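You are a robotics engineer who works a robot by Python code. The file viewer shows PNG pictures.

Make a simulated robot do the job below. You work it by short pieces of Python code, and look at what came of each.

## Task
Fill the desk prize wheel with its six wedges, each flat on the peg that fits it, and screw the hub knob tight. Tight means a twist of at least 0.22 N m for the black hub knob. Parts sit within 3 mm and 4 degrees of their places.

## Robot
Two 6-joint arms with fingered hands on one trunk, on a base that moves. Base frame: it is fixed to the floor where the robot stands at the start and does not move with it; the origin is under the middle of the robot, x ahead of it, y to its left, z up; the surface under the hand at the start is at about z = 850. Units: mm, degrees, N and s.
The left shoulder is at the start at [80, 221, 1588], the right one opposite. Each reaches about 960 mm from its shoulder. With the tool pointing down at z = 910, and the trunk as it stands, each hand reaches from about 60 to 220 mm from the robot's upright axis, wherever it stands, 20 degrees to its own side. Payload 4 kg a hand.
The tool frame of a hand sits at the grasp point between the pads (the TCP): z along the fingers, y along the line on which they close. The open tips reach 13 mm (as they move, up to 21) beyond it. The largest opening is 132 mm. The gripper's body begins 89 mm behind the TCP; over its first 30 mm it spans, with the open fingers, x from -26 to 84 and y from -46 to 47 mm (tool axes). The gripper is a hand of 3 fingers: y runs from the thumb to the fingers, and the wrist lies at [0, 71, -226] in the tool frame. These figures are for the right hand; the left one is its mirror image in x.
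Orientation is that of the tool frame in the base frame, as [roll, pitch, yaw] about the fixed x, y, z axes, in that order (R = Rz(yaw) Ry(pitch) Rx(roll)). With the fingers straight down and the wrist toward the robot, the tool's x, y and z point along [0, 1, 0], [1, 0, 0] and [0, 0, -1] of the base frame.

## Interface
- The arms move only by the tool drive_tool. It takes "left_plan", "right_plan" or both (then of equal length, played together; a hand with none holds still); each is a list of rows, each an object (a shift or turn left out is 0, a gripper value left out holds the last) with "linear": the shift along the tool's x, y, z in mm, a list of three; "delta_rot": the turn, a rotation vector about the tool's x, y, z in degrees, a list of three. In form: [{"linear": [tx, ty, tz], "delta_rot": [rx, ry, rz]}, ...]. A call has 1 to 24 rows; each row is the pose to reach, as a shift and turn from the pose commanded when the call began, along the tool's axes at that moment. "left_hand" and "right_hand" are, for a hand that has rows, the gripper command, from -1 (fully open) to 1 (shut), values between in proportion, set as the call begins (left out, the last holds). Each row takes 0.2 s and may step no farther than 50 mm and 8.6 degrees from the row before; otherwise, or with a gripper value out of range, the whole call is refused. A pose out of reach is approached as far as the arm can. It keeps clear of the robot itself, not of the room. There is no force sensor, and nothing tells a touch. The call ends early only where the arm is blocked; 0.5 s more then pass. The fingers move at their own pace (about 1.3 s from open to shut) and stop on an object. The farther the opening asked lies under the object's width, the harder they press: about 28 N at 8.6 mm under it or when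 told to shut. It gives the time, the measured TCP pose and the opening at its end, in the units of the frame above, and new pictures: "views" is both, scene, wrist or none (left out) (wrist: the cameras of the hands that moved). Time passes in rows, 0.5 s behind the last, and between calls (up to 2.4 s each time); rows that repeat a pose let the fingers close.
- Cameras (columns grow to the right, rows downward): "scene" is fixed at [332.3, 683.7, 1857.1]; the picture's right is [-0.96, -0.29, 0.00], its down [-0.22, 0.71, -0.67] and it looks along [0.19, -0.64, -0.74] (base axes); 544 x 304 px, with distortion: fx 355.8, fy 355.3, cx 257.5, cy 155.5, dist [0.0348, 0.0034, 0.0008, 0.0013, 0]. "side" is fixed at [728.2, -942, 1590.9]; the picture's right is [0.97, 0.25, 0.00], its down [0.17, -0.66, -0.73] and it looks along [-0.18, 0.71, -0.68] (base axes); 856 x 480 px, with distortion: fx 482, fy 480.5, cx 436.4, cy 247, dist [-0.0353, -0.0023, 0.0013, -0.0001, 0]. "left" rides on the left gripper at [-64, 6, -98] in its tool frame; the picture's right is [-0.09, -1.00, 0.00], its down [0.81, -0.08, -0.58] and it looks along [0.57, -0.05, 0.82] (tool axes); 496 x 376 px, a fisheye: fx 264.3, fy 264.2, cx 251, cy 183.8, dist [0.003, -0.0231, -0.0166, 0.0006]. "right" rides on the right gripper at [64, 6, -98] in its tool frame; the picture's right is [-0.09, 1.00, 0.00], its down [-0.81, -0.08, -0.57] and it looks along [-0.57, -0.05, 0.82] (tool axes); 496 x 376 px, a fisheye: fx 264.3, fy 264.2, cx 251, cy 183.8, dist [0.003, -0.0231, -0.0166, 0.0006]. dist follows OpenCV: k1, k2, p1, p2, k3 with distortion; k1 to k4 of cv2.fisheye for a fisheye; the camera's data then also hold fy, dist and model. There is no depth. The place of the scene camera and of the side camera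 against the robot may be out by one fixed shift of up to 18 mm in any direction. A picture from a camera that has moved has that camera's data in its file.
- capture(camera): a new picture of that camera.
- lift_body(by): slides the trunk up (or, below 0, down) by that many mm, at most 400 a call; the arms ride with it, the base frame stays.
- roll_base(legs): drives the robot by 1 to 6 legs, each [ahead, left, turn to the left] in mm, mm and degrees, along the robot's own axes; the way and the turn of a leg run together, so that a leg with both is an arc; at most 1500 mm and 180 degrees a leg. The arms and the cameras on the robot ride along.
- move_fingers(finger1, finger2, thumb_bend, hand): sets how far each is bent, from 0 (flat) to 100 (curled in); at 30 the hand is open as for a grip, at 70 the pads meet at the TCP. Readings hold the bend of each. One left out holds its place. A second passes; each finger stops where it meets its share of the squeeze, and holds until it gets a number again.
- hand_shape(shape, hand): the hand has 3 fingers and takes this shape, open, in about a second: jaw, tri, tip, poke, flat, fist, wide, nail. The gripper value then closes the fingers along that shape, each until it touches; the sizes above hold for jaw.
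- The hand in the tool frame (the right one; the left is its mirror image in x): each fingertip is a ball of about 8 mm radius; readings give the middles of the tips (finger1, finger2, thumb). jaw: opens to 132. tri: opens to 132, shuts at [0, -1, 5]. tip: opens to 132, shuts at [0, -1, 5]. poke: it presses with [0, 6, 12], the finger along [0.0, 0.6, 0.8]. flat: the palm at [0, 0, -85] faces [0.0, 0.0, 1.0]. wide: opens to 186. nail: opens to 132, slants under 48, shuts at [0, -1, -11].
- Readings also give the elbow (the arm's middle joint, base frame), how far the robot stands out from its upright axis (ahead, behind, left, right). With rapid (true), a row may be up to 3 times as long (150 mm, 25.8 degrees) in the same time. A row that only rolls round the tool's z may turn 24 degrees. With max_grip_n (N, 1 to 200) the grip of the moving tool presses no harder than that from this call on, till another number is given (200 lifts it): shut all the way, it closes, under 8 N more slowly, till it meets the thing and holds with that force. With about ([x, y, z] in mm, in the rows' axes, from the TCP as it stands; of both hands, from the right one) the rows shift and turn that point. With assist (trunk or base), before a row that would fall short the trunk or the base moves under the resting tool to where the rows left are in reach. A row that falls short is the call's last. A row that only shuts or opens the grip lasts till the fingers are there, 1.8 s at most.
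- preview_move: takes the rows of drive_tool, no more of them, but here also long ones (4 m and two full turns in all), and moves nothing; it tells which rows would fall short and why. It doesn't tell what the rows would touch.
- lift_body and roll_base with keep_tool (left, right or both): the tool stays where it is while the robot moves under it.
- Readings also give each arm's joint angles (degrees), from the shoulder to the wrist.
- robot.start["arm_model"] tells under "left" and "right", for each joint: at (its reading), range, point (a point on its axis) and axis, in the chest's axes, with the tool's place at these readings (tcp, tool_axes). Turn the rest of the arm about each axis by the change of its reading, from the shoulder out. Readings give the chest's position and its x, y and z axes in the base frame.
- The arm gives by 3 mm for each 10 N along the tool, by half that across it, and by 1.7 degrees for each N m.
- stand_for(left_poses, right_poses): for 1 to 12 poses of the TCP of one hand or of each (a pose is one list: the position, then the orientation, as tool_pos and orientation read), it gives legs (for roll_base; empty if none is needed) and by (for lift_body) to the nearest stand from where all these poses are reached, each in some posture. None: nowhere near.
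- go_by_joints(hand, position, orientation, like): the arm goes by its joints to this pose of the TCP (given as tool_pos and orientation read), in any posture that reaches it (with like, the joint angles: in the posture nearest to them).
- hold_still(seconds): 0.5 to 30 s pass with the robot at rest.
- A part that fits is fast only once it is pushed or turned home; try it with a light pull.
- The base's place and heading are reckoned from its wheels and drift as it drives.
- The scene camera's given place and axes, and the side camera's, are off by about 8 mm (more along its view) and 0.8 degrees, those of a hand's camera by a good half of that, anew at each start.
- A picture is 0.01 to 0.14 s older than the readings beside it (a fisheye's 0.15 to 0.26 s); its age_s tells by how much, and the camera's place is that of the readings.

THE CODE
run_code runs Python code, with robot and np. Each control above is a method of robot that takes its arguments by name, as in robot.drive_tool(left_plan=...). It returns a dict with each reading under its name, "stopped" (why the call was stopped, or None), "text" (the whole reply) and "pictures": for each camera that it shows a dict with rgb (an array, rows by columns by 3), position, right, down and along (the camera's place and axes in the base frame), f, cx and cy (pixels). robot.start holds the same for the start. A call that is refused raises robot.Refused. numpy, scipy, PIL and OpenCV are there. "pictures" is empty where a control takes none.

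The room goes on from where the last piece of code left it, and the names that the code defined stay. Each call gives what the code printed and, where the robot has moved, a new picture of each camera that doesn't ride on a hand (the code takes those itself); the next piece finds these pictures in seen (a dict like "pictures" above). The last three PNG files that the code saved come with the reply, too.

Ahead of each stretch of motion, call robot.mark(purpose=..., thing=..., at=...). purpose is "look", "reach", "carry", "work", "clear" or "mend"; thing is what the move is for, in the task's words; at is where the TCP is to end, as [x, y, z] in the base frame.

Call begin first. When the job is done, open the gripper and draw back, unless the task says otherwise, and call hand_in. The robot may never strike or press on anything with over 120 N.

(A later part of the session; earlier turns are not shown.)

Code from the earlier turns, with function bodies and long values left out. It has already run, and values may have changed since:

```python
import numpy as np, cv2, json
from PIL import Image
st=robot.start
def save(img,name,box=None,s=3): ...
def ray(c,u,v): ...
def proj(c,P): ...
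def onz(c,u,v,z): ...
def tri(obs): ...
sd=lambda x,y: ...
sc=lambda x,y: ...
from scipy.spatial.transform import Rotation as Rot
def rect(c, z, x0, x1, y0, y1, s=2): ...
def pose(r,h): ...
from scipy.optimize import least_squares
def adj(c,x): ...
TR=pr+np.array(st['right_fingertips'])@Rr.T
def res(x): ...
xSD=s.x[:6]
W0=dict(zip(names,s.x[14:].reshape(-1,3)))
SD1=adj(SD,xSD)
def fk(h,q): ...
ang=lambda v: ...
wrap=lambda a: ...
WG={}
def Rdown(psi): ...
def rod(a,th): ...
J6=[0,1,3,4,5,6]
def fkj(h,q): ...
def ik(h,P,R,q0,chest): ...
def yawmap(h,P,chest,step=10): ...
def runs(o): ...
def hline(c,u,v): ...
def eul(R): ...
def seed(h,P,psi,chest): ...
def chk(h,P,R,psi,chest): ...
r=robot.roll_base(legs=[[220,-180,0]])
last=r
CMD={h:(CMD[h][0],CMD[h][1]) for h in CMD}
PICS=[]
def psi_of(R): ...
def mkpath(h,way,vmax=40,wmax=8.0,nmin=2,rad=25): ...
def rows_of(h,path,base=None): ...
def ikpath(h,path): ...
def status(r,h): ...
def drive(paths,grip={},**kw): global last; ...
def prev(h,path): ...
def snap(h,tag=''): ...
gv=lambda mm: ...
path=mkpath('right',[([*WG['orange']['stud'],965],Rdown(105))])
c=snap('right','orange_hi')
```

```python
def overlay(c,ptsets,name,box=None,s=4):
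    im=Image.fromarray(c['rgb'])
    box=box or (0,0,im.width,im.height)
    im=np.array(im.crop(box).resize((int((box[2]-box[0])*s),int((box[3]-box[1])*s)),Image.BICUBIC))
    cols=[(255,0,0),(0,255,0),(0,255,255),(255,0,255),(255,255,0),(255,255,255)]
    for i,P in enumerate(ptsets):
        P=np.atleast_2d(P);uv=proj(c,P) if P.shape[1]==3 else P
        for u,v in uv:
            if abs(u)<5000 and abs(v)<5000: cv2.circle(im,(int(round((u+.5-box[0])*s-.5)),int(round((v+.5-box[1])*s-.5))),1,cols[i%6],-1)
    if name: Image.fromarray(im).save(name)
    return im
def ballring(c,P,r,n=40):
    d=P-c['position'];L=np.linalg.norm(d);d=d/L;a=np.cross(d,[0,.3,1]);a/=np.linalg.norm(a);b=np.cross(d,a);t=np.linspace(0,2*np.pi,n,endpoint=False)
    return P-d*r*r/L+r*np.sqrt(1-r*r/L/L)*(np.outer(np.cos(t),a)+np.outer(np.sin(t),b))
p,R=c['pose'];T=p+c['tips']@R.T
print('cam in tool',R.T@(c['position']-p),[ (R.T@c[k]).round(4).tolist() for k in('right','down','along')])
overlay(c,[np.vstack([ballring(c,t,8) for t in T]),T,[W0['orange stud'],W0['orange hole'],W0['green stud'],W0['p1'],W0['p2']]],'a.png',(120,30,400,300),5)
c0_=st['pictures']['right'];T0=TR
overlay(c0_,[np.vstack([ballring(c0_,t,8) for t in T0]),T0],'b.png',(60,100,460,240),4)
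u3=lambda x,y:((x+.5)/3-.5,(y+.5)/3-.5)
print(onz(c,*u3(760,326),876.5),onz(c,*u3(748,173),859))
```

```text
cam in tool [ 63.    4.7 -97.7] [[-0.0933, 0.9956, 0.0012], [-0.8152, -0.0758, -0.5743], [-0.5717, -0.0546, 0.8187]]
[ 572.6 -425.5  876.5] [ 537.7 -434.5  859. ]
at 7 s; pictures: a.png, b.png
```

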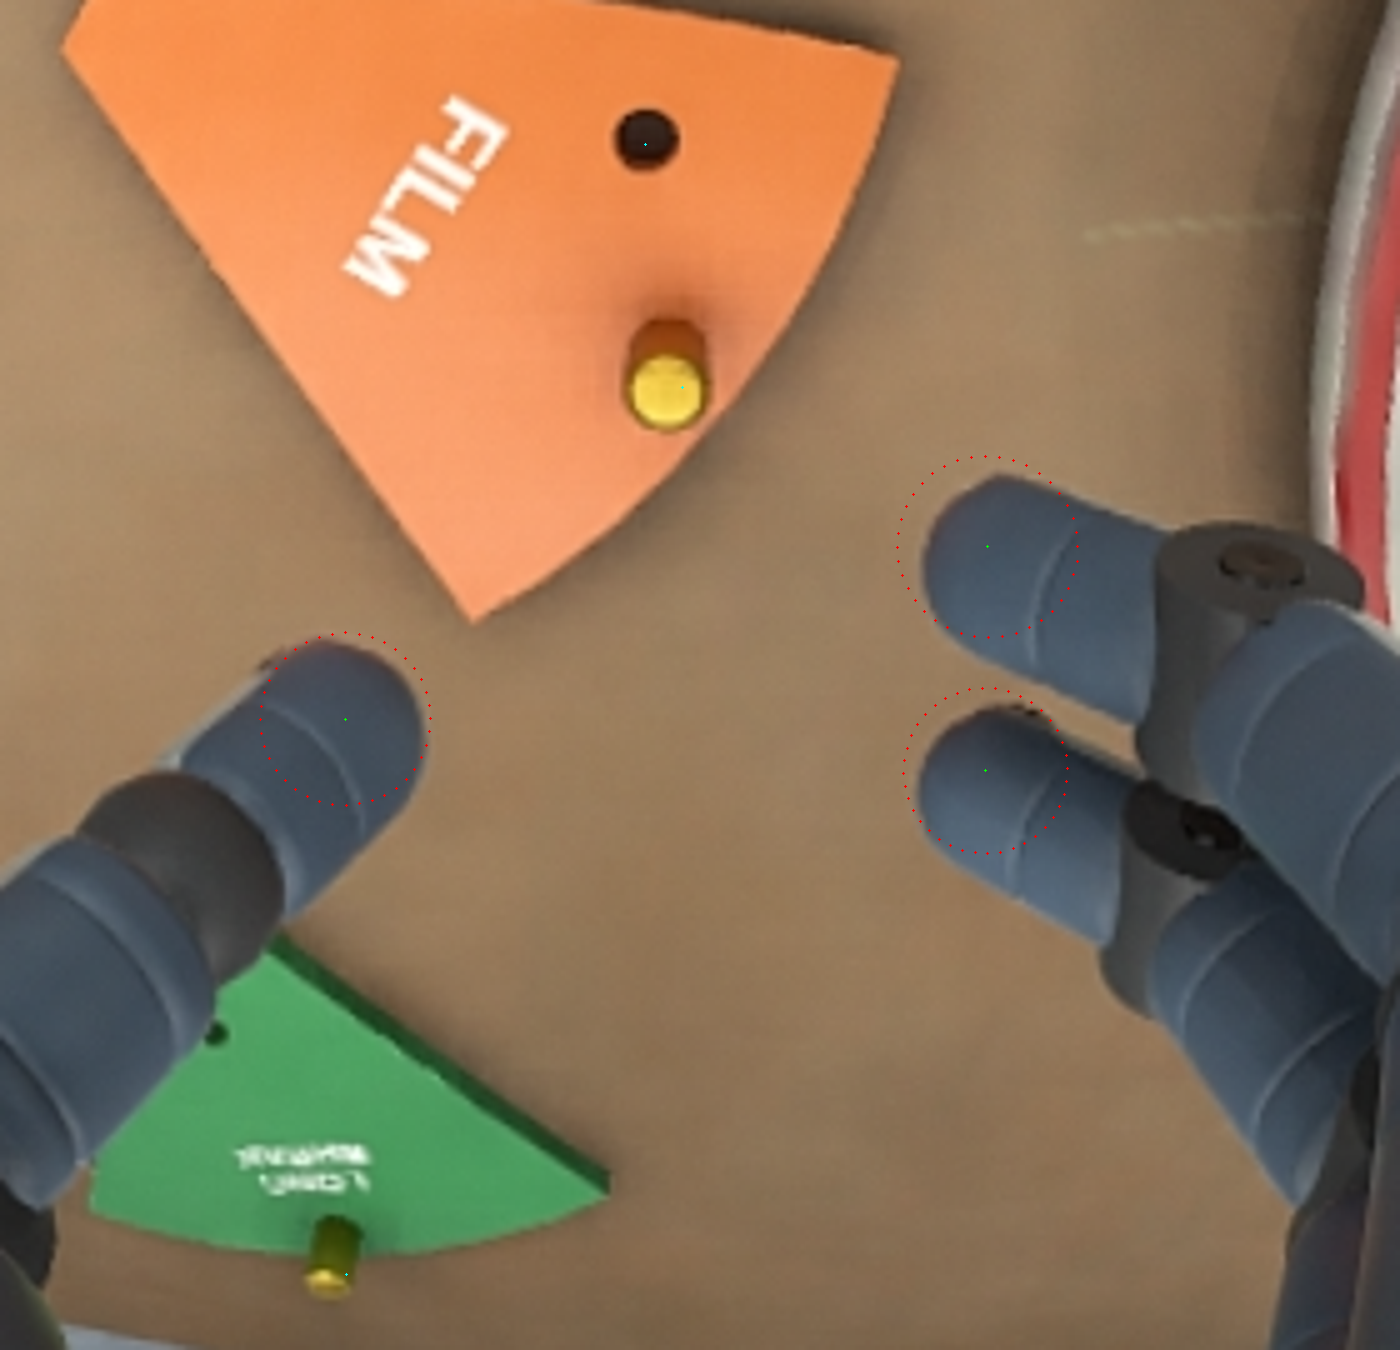

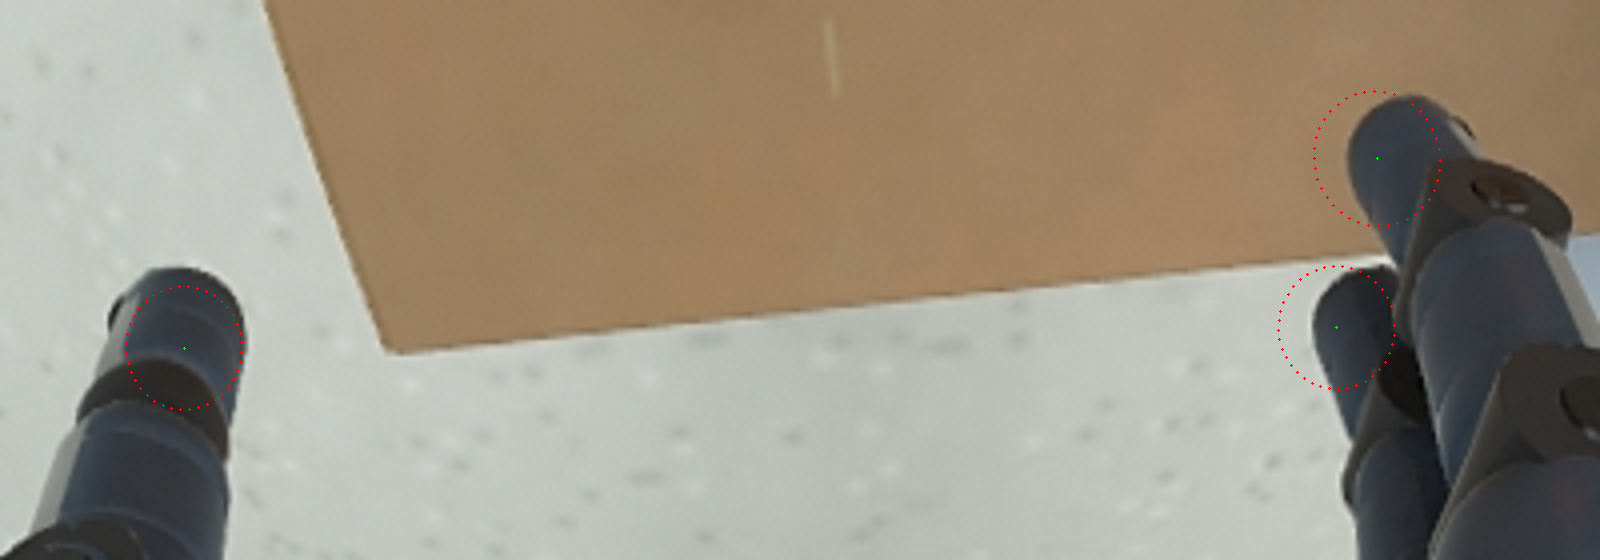

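```python
drive({'right':mkpath('right',[([571.6,-426.2,900],Rdown(105))],vmax=30)},{'right':gv(36)})
c=snap('right','orange_lo');save(c['rgb'],'a.png',None,3)
p,R=c['pose'];print('cam in tool',R.T@(c['position']-p), 'vs cmd',CMD['right'][1].T@(c['position']-CMD['right'][0]))
```

```text
right pos [ 571.9 -427.   901.5] psi 104.9 tilt [-0.  -0.2] err [ 0.3 -0.8  1.5] open 35.2 tips [[11.1, 25.5, 5.6], [-12.5, 25.6, 5.7], [0.0, -26.5, 3.9]] q [-10.7, -18.0, 0.0, 98.6, -40.8, -80.2, -87.2] stop None chestz 1586.9
cam in tool [ 63.7   6.2 -96.1] vs cmd [ 63.5   5.8 -97.7]
at 8 s; pictures: scene, side, a.png
```

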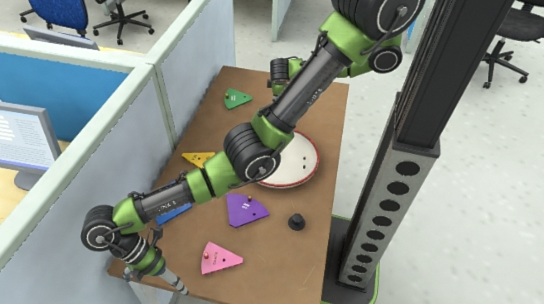

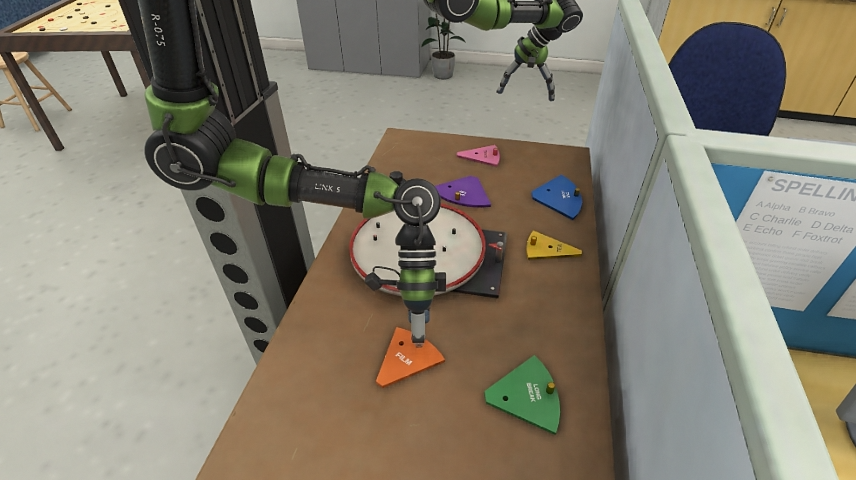

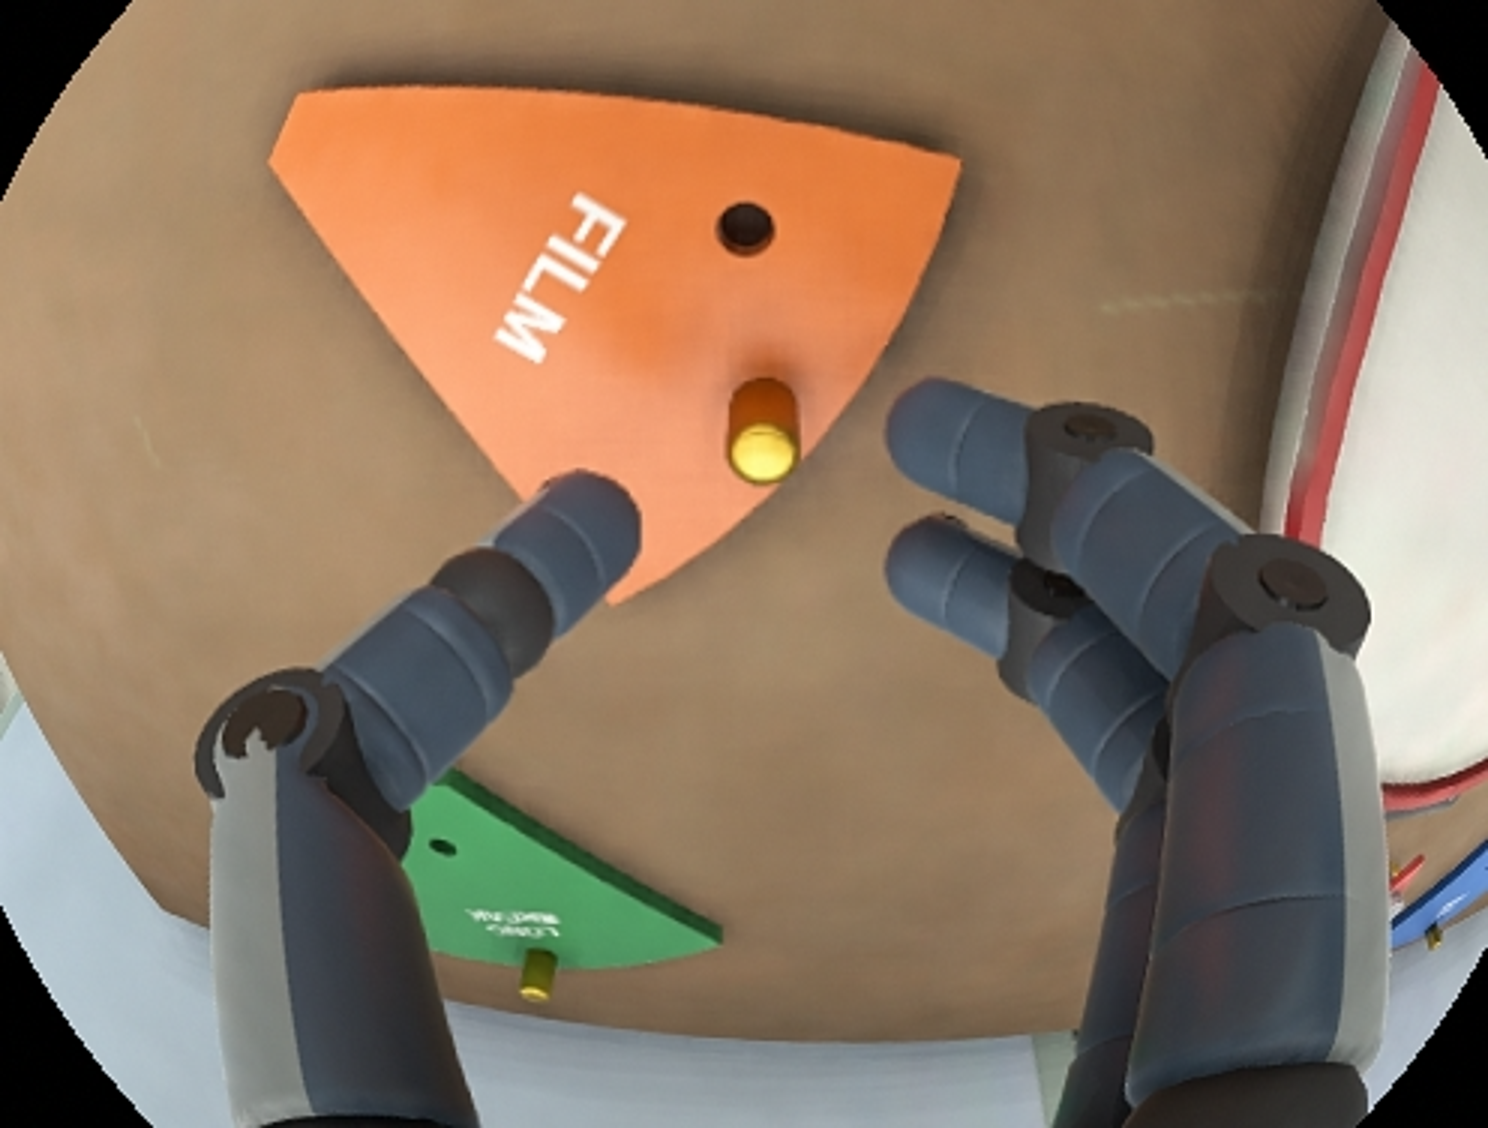

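```python
from scipy.ndimage import map_coordinates,gaussian_filter1d
def rays(c,uv):
    K=np.array([[c['f'],0,c['cx']],[0,c['fy'],c['cy']],[0,0,1.]])
    p=np.array(uv,float).reshape(-1,1,2)
    q=(cv2.fisheye.undistortPoints(p,K,np.array(c['dist'],float).reshape(4,1)) if c['model']=='fisheye' else cv2.undistortPoints(p,K,np.array(c['dist'],float)))[:,0]
    d=np.outer(q[:,0],c['right'])+np.outer(q[:,1],c['down'])+c['along'];return d/np.linalg.norm(d,axis=1)[:,None]
# wedge frame: origin = wheel centre when seated, x along the middle; g = side gap
MOD={k:dict(a=s/2,g=0.8,R=140.,xi=18.,hx=0,hy=0,rh=4.8,sx=127.) for k,s in dict(green=65,orange=50,yellow=40,blue=85,purple=75,pink=45).items()}
for k,m in MOD.items():
    e=m['g']/np.sin(np.radians(m['a']));m['hx']=WG[k]['rh']*np.cos(np.radians(WG[k]['ph']))+e;m['hy']=WG[k]['rh']*np.sin(np.radians(WG[k]['ph']))
def outline(m,parts='lrah'):
    a=np.radians(m['a']);P=[];N=[];L=[]
    for s,nm in((1,'l'),(-1,'r')):
        d=np.array([np.cos(a),s*np.sin(a)]);n=np.array([-np.sin(a),s*np.cos(a)])
        for t in np.linspace(m['xi']/np.cos(a)+5,m['R']-4,36):P.append(d*t-n*m['g']);N.append(n);L.append(nm)
    for t in np.linspace(-a+.035,a-.035,40):n=np.array([np.cos(t),np.sin(t)]);P.append(n*m['R']);N.append(n);L.append('a')
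    for t in np.linspace(0,2*np.pi,24,endpoint=False):n=np.array([np.cos(t),np.sin(t)]);P.append(np.array([m['hx'],m['hy']])+n*m['rh']);N.append(-n);L.append('h')
    w=m['xi']*np.tan(a)-m['g']/np.cos(a)
    for t in np.linspace(-.6,.6,6):P.append(np.array([m['xi'],t*w]));N.append(np.array([-1,0]));L.append('i')
    P=np.array(P);N=np.array(N);L=np.array(L);s=np.array([l in parts for l in L])
    return np.c_[P,np.zeros(len(P))][s],np.c_[N,np.zeros(len(P))][s],L[s]
def wR(x): return Rot.from_rotvec(np.radians([x[4],x[5],0])).as_matrix()@Rot.from_rotvec([0,0,np.radians(x[3])]).as_matrix()
def w2w(m,x,P): return (np.atleast_2d(P)-[m['sx'],0,0])@wR(x).T+x[:3]   # pose x = stud foot xyz, yaw, tilt x, tilt y
HUE={'orange':(4,16),'green':(50,80),'yellow':(19,32),'blue':(98,116),'purple':(126,146),'pink':(152,178)}
def sample(img,uv): return np.stack([map_coordinates(img[...,i],[uv[...,1],uv[...,0]],order=3,mode='nearest',prefilter=True) for i in range(img.shape[2])],-1)
def edges(c,P,N,w,ok=None,thr=5,first=.6):
    img=c['rgb'].astype(float);uv=proj(c,P);T=np.cross(N,[0,0,1.]);t=proj(c,P+.3*T)-uv;t/=np.linalg.norm(t,axis=1)[:,None]+1e-9
    n=np.c_[t[:,1],-t[:,0]];n*=np.sign(((proj(c,P+.3*N)-uv)*n).sum(1))[:,None]
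    s=np.arange(-w-2,w+2.01,.25);G=uv[:,None]+s[None,:,None]*n[:,None]
    pr_=sum(sample(img,G+o*t[:,None]) for o in(-.7,0,.7))/3
    g=np.linalg.norm(gaussian_filter1d(pr_,2.4,axis=1,order=1),axis=2)*4
    E=np.zeros_like(uv);V=np.zeros(len(uv),bool)
    for i in range(len(uv)):
        if not(4<uv[i,0]<img.shape[1]-5 and 4<uv[i,1]<img.shape[0]-5):continue
        gi=g[i];mx=gi[8:-8].max()
        js=[j for j in range(8,len(s)-8) if gi[j]>=gi[j-1] and gi[j]>gi[j+1] and gi[j]>max(thr,first*mx)]
        if not js:continue
        j=js[0];dj=.5*(gi[j-1]-gi[j+1])/(gi[j-1]-2*gi[j]+gi[j+1])
        E[i]=uv[i]+(s[j]+.25*dj)*n[i]
        V[i]=True if ok is None else ok(pr_[i,j-8],pr_[i,j+8])
    return E,n,V
def hsv(p): return cv2.cvtColor(np.clip(p,0,255).astype(np.uint8).reshape(1,1,3),cv2.COLOR_RGB2HSV)[0,0].astype(int)
def wok(k):
    def f(a,b):
        h,s,v=hsv(a);return HUE[k][0]<=h<=HUE[k][1] and s>(125 if k in('orange','blue','yellow') else 60) and v>70
    return f
def fitw(k,cs,x0,free=(0,1,2,3),mfree=(),ws=(7,4,2,2),parts='lrahi',prior=None,quiet=False):
    m=dict(MOD[k]);x=np.array(x0,float);free=list(free)
    for w in ws:
        P,N,L=outline(m,parts);obs=[]
        for c in cs:
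            E,n,V=edges(c,w2w(m,x,P),N@wR(x).T,w,wok(k));obs.append((c,E,n,V))
        def f(v,raw=False):
            xx=x.copy();xx[free]=v[:len(free)];mm=dict(m);mm.update(zip(mfree,v[len(free):]))
            Pw=w2w(mm,xx,outline(mm,parts)[0]);r=[((proj(c,Pw)-E)*n).sum(1)[V] for c,E,n,V in obs]
            if prior is not None and not raw: r.append(((xx-prior[0])/prior[1])[free])
            return np.concatenate(r)
        s=least_squares(f,np.r_[x[free],[m[a] for a in mfree]],loss='cauchy',f_scale=max(.3,w/6),diff_step=None,x_scale=1.)
        x[free]=s.x[:len(free)];m.update(zip(mfree,s.x[len(free):]))
    r=f(s.x,True)
    if not quiet: print(k,'pose',x.round(2).tolist(),{a:round(float(m[a]),2) for a in mfree},'n',len(r),'inl',(abs(r)<.6).sum(),'med %.2f'%np.median(abs(r)))
    return x,m,obs
cs=PICS[:2]
x0=[572.4,-425.6,859,65,0,0]
x,m,obs=fitw('orange',cs,x0,(0,1,2,3),('R','xi','hx','hy','rh','a'))
for c_ in cs: fitw('orange',[c_],x,(0,1,3),('R','xi','hx','hy','rh','a'))
print(tri([(cs[0],*u3(760,326)),(cs[1],*u3(764,456))]))
def circ(P,r,n=24):
    t=np.linspace(0,2*np.pi,n,endpoint=False);return np.array(P)+r*np.c_[np.cos(t),np.sin(t),0*t]
overlay(cs[1],[w2w(m,x,outline(m,'lrahi')[0]),obs[1][1][obs[1][3]],circ(x[:3],6),circ(x[:3]+[0,0,18],6)],'a.png',(80,15,340,215),6)
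```

```text
orange pose [569.88, -431.61, 853.11, 64.46, 0.0, 0.0] {'R': 147.96, 'xi': 19.44, 'hx': 111.1, 'hy': 27.48, 'rh': 5.16, 'a': 25.09} n 266 inl 211 med 0.24
orange pose [570.54, -431.27, 853.11, 64.52, 0.0, 0.0] {'R': 136.3, 'xi': 19.14, 'hx': 110.34, 'hy': 27.36, 'rh': 5.0, 'a': 25.06} n 105 inl 103 med 0.05
orange pose [569.73, -431.49, 853.11, 64.53, 0.0, 0.0] {'R': 134.53, 'xi': 19.26, 'hx': 111.13, 'hy': 27.39, 'rh': 5.17, 'a': 25.08} n 98 inl 94 med 0.06
(array([ 573.8, -424.9,  872.9]), [np.float64(0.3654576862068299), np.float64(0.36545768620682956)])
at 8 s; pictures: a.png
```

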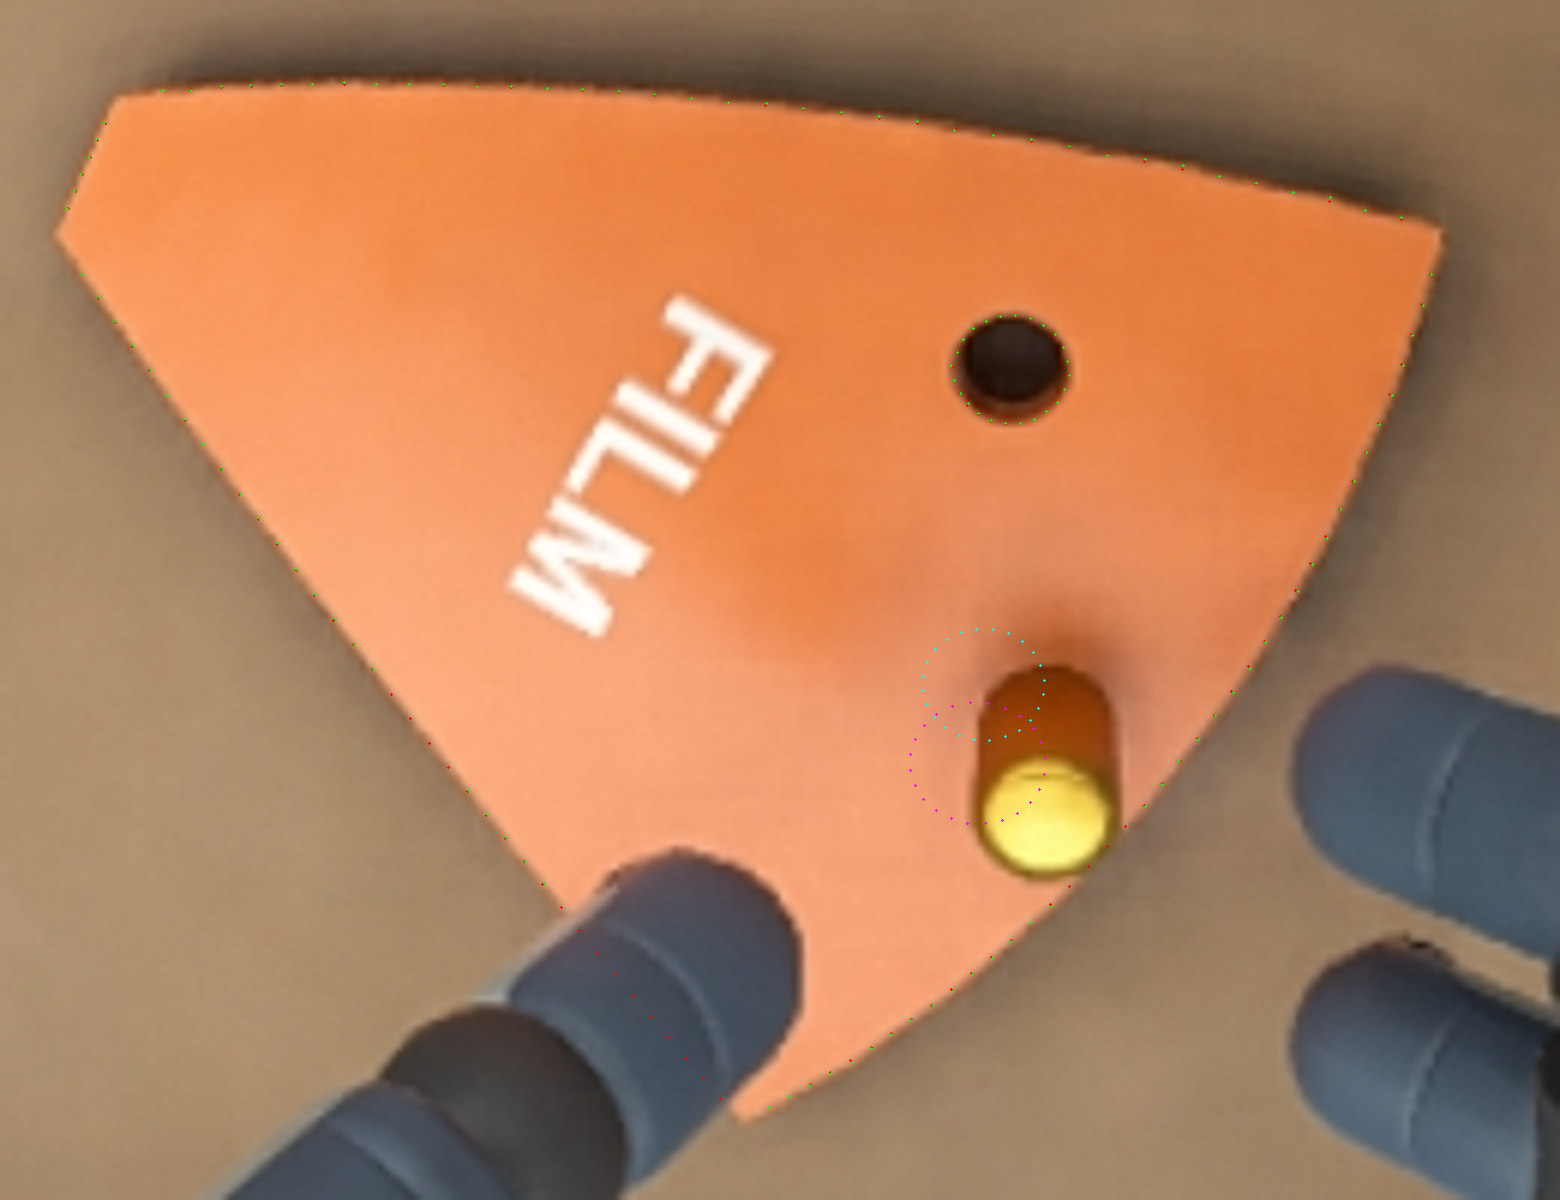

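```python
s_=141/m['R']
MOD['orange'].update(R=141,xi=m['xi']*s_,hx=m['hx']*s_,hy=m['hy']*s_,rh=m['rh']*s_,a=25.,sx=128)
xs=[]
for c_,z0 in zip(cs,(863,860)):
    x1,m1,ob=fitw('orange',[c_],[572,-425.6,z0,64.5,0,0],(0,1,2,3,4,5),('xi','hx','hy','rh'),ws=(8,6,3,2,2));xs.append(x1)
    x2,m2,ob=fitw('orange',[c_],x1*[1,1,1,1,0,0],(0,1,2,3),('xi','hx','hy','rh'),ws=(3,2,2))
    print('cam',c_['position'],'dist',c_['position'][2]-x1[2])
overlay(cs[1],[w2w(m1,x1,outline(m1,'lrahi')[0]),ob[0][1][ob[0][3]],circ(x1[:3],6),circ(x1[:3]+[0,0,18],6)],'a.png',(80,15,340,215),6)
```

```text
orange pose [570.56, -426.11, 862.93, 64.59, 0.97, 0.49] {'xi': 18.61, 'hx': 106.06, 'hy': 26.34, 'rh': 4.76} n 142 inl 142 med 0.07
orange pose [570.63, -425.91, 862.14, 64.51, 0.0, 0.0] {'xi': 18.59, 'hx': 105.87, 'hy': 26.17, 'rh': 4.78} n 142 inl 142 med 0.07
cam [ 510.7 -436.5 1063.4] dist 200.46964024789327
orange pose [569.62, -425.69, 860.98, 64.63, 0.82, 0.32] {'xi': 18.62, 'hx': 106.15, 'hy': 26.22, 'rh': 4.89} n 125 inl 125 med 0.07
orange pose [569.7, -425.43, 860.31, 64.54, 0.0, 0.0] {'xi': 18.61, 'hx': 105.91, 'hy': 26.02, 'rh': 4.91} n 124 inl 124 med 0.08
cam [ 508.8 -437.   997.7] dist 136.71539857847642
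at 8 s; pictures: a.png
```

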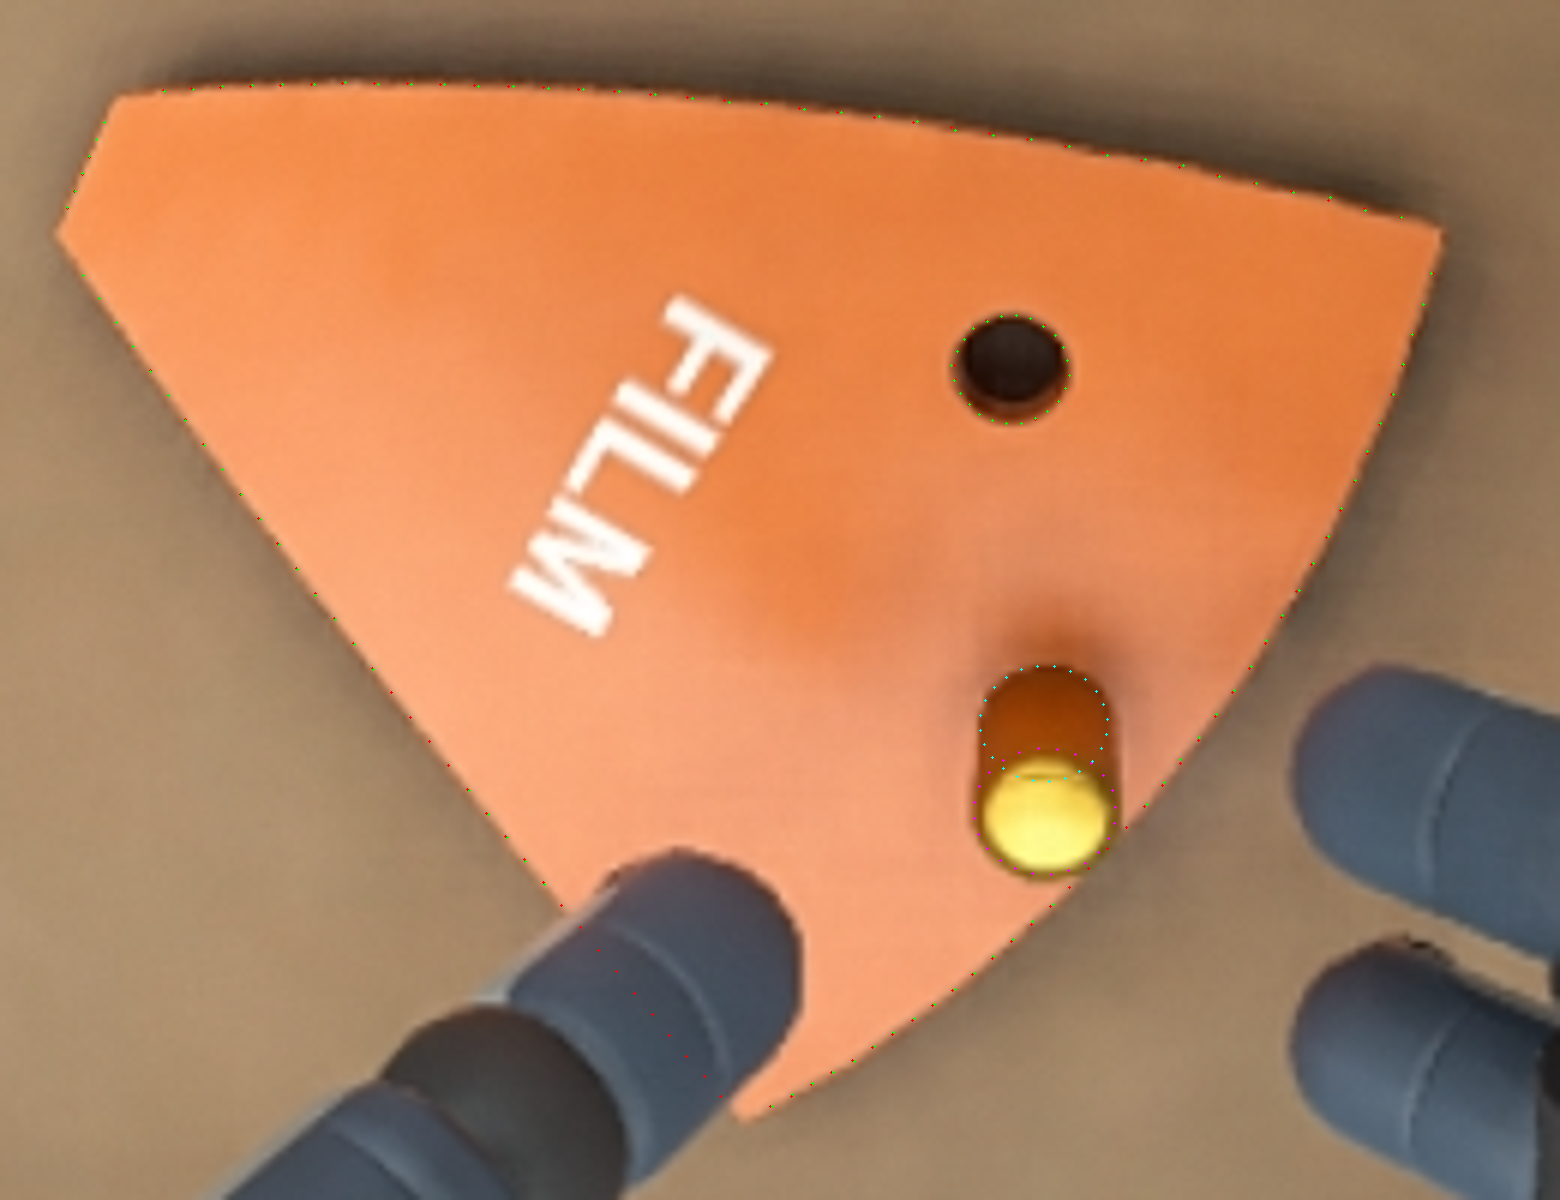

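```python
MOD['orange'].update(xi=18.6,hx=106.1,hy=26.2,rh=4.9)
drive({'right':mkpath('right',[([570.3,-428.8,873],Rdown(105))],vmax=15)})
drive({'right':[CMD['right']]},{'right':1})
c=snap('right','orange_grip');save(c['rgb'],'a.png',None,3)
x1,m1,ob=fitw('orange',[c],[570,-426,860,64.5,0,0],(0,1,2,3,4,5),('hx','hy','rh'),ws=(8,6,3,2,2))
print(last['right_bend'],c['position'])
```

```text
right pos [ 571.4 -428.5  873.1] psi 104.9 tilt [-0.  -0.2] err [1.1 0.3 0.1] open 35.2 tips [[11.1, 25.5, 5.6], [-12.5, 25.6, 5.7], [0.0, -26.5, 3.9]] q [-10.2, -16.8, 0.0, 93.0, -41.4, -76.5, -84.6] stop None chestz 1586.9
right pos [ 571.2 -428.5  873. ] psi 104.9 tilt [-0.  -0.2] err [ 0.9  0.3 -0. ] open 2.2 tips [[11.1, -0.3, 0.6], [-12.4, 10.8, 5.7], [0.5, -6.0, 2.0]] q [-10.2, -16.8, 0.0, 93.0, -41.4, -76.5, -84.6] stop None chestz 1586.9
orange pose [570.11, -425.92, 863.05, 64.75, 0.15, 0.1] {'hx': 105.76, 'hy': 26.16, 'rh': 4.89} n 108 inl 96 med 0.13
[74.0, 68.0, 74.0] [ 508.2 -439.6  971.2]
at 11 s; pictures: scene, side, a.png
```

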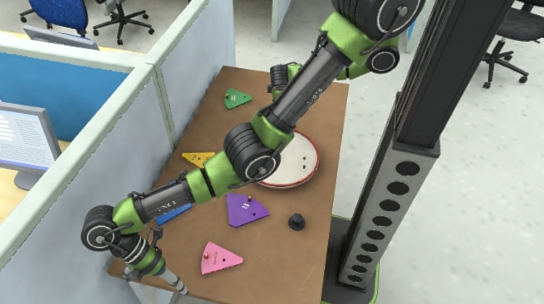

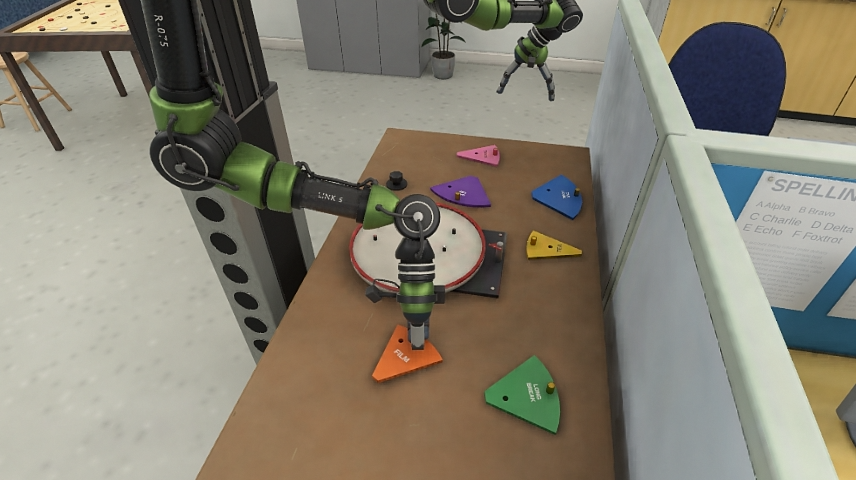

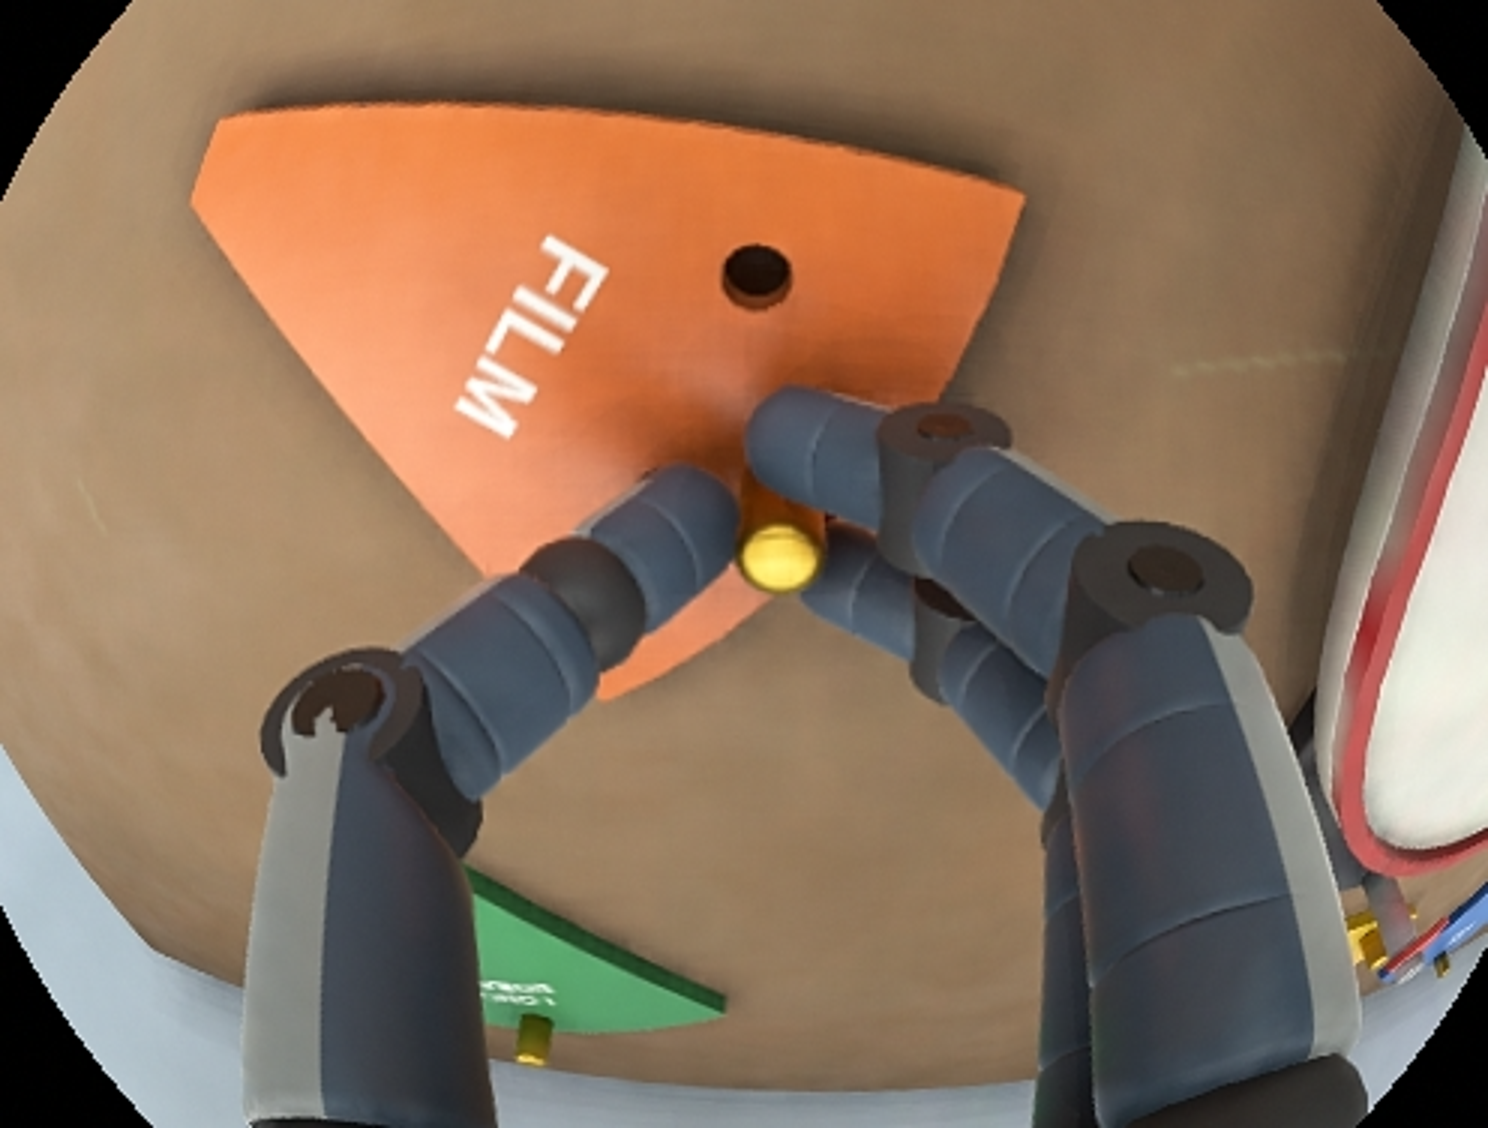

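```python
r=robot.capture(camera='right');print(r['text'])
c=snap('right','orange_grip2');save(c['rgb'],'a.png',None,3)
x1,m1,ob=fitw('orange',[c],x1,(0,1,2,3,4,5),('hx','hy','rh'),ws=(12,8,6,3,2,2))
r2=robot.capture(camera='side');save(r2['pictures']['side']['rgb'],'b.png',(350,280,480,400),8)
```

```text
taken
orange pose [570.12, -425.93, 863.06, 64.75, 0.17, 0.11] {'hx': 105.76, 'hy': 26.19, 'rh': 4.89} n 108 inl 96 med 0.13
at 11 s; pictures: a.png, b.png
```

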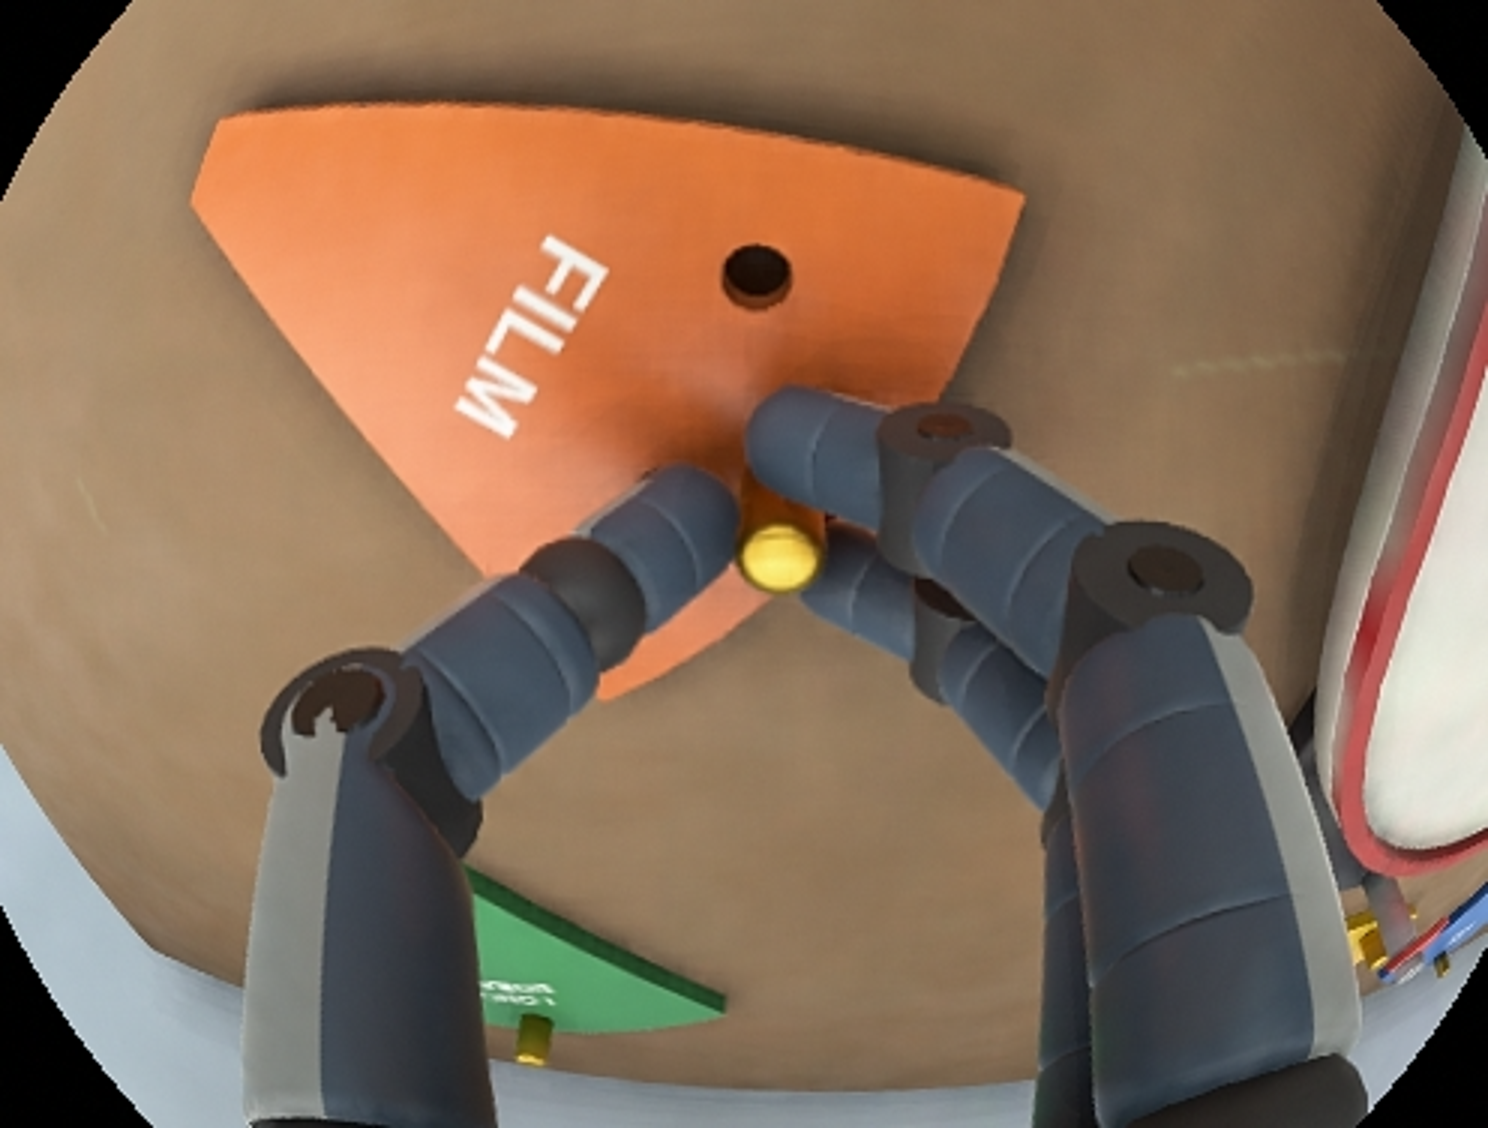

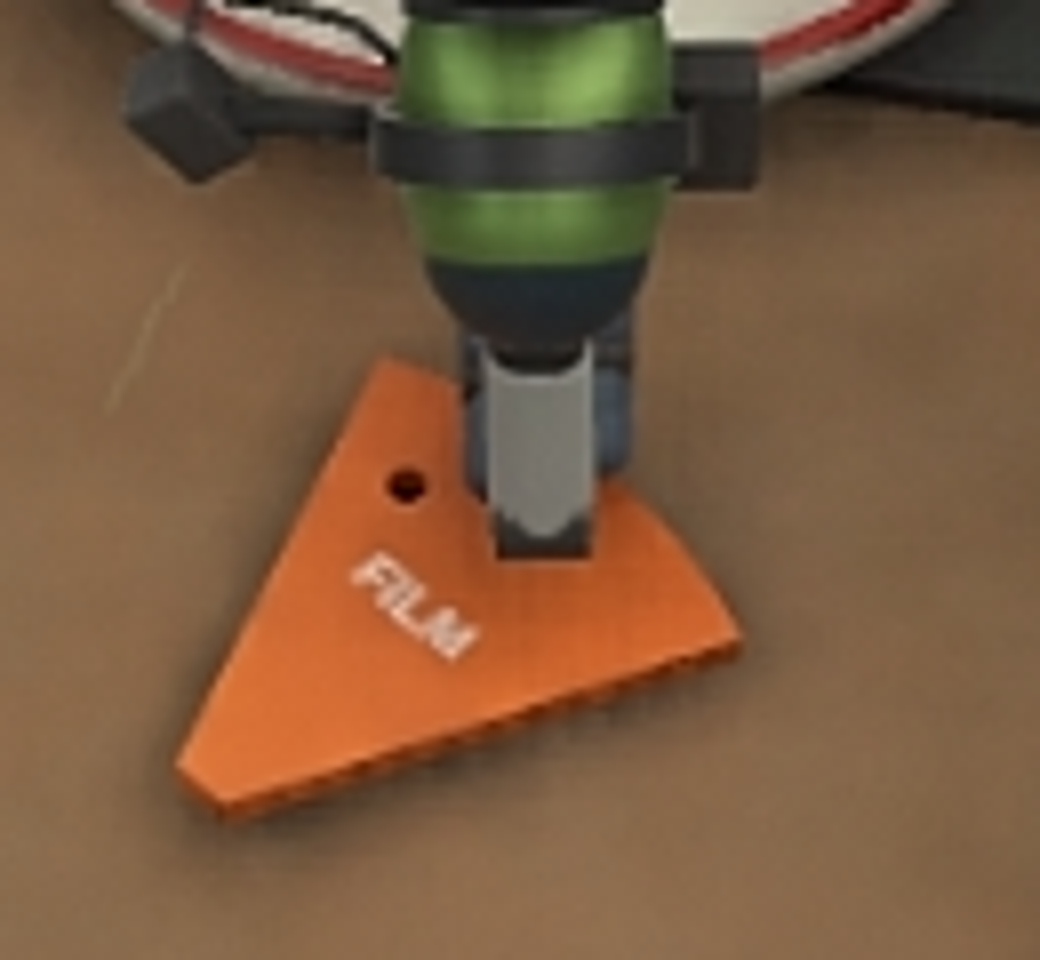

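```python
last=robot.hold_still(seconds=0.5);status(last,'right');print(last['right_bend'],last['time_s'])
c=snap('right','orange_grip3')
x1,m1,ob=fitw('orange',[c],x1,(0,1,2,3,4,5),('hx','hy','rh'),ws=(12,8,6,3,2,2))
p,R=c['pose'];T=p+c['tips']@R.T
overlay(c,[np.vstack([ballring(c,t,8) for t in T]),w2w(m1,x1,outline(m1,'lrahi')[0])],'a.png',None,3)
s2=adj(robot.capture(camera='side')['pictures']['side'],xSD)
a=overlay(s2,[w2w(m1,x1,outline(m1,'lrahi')[0])],None,(350,280,480,400),6);b=overlay(SD1,[w2w(m1,xs[1],outline(m1,'lrahi')[0])],None,(350,280,480,400),6)
Image.fromarray(np.hstack([a,b])).save('b.png')
```

```text
right pos [ 571.1 -428.5  873.1] psi 104.9 tilt [-0.1 -0.1] err [0.8 0.3 0.1] open 0.6 tips [[12.0, 0.3, 2.5], [-11.9, 7.1, 4.5], [0.0, -4.9, 0.8]] q [-10.1, -16.9, 0.0, 93.1, -41.3, -76.5, -84.7] stop None chestz 1586.9
[74.0, 71.0, 75.0] 11.5
orange pose [573.75, -413.85, 874.89, 38.91, -8.01, 23.31] {'hx': 73.28, 'hy': 10.65, 'rh': 9.07} n 35 inl 35 med 0.07
at 12 s; pictures: scene, side, a.png, b.png
```

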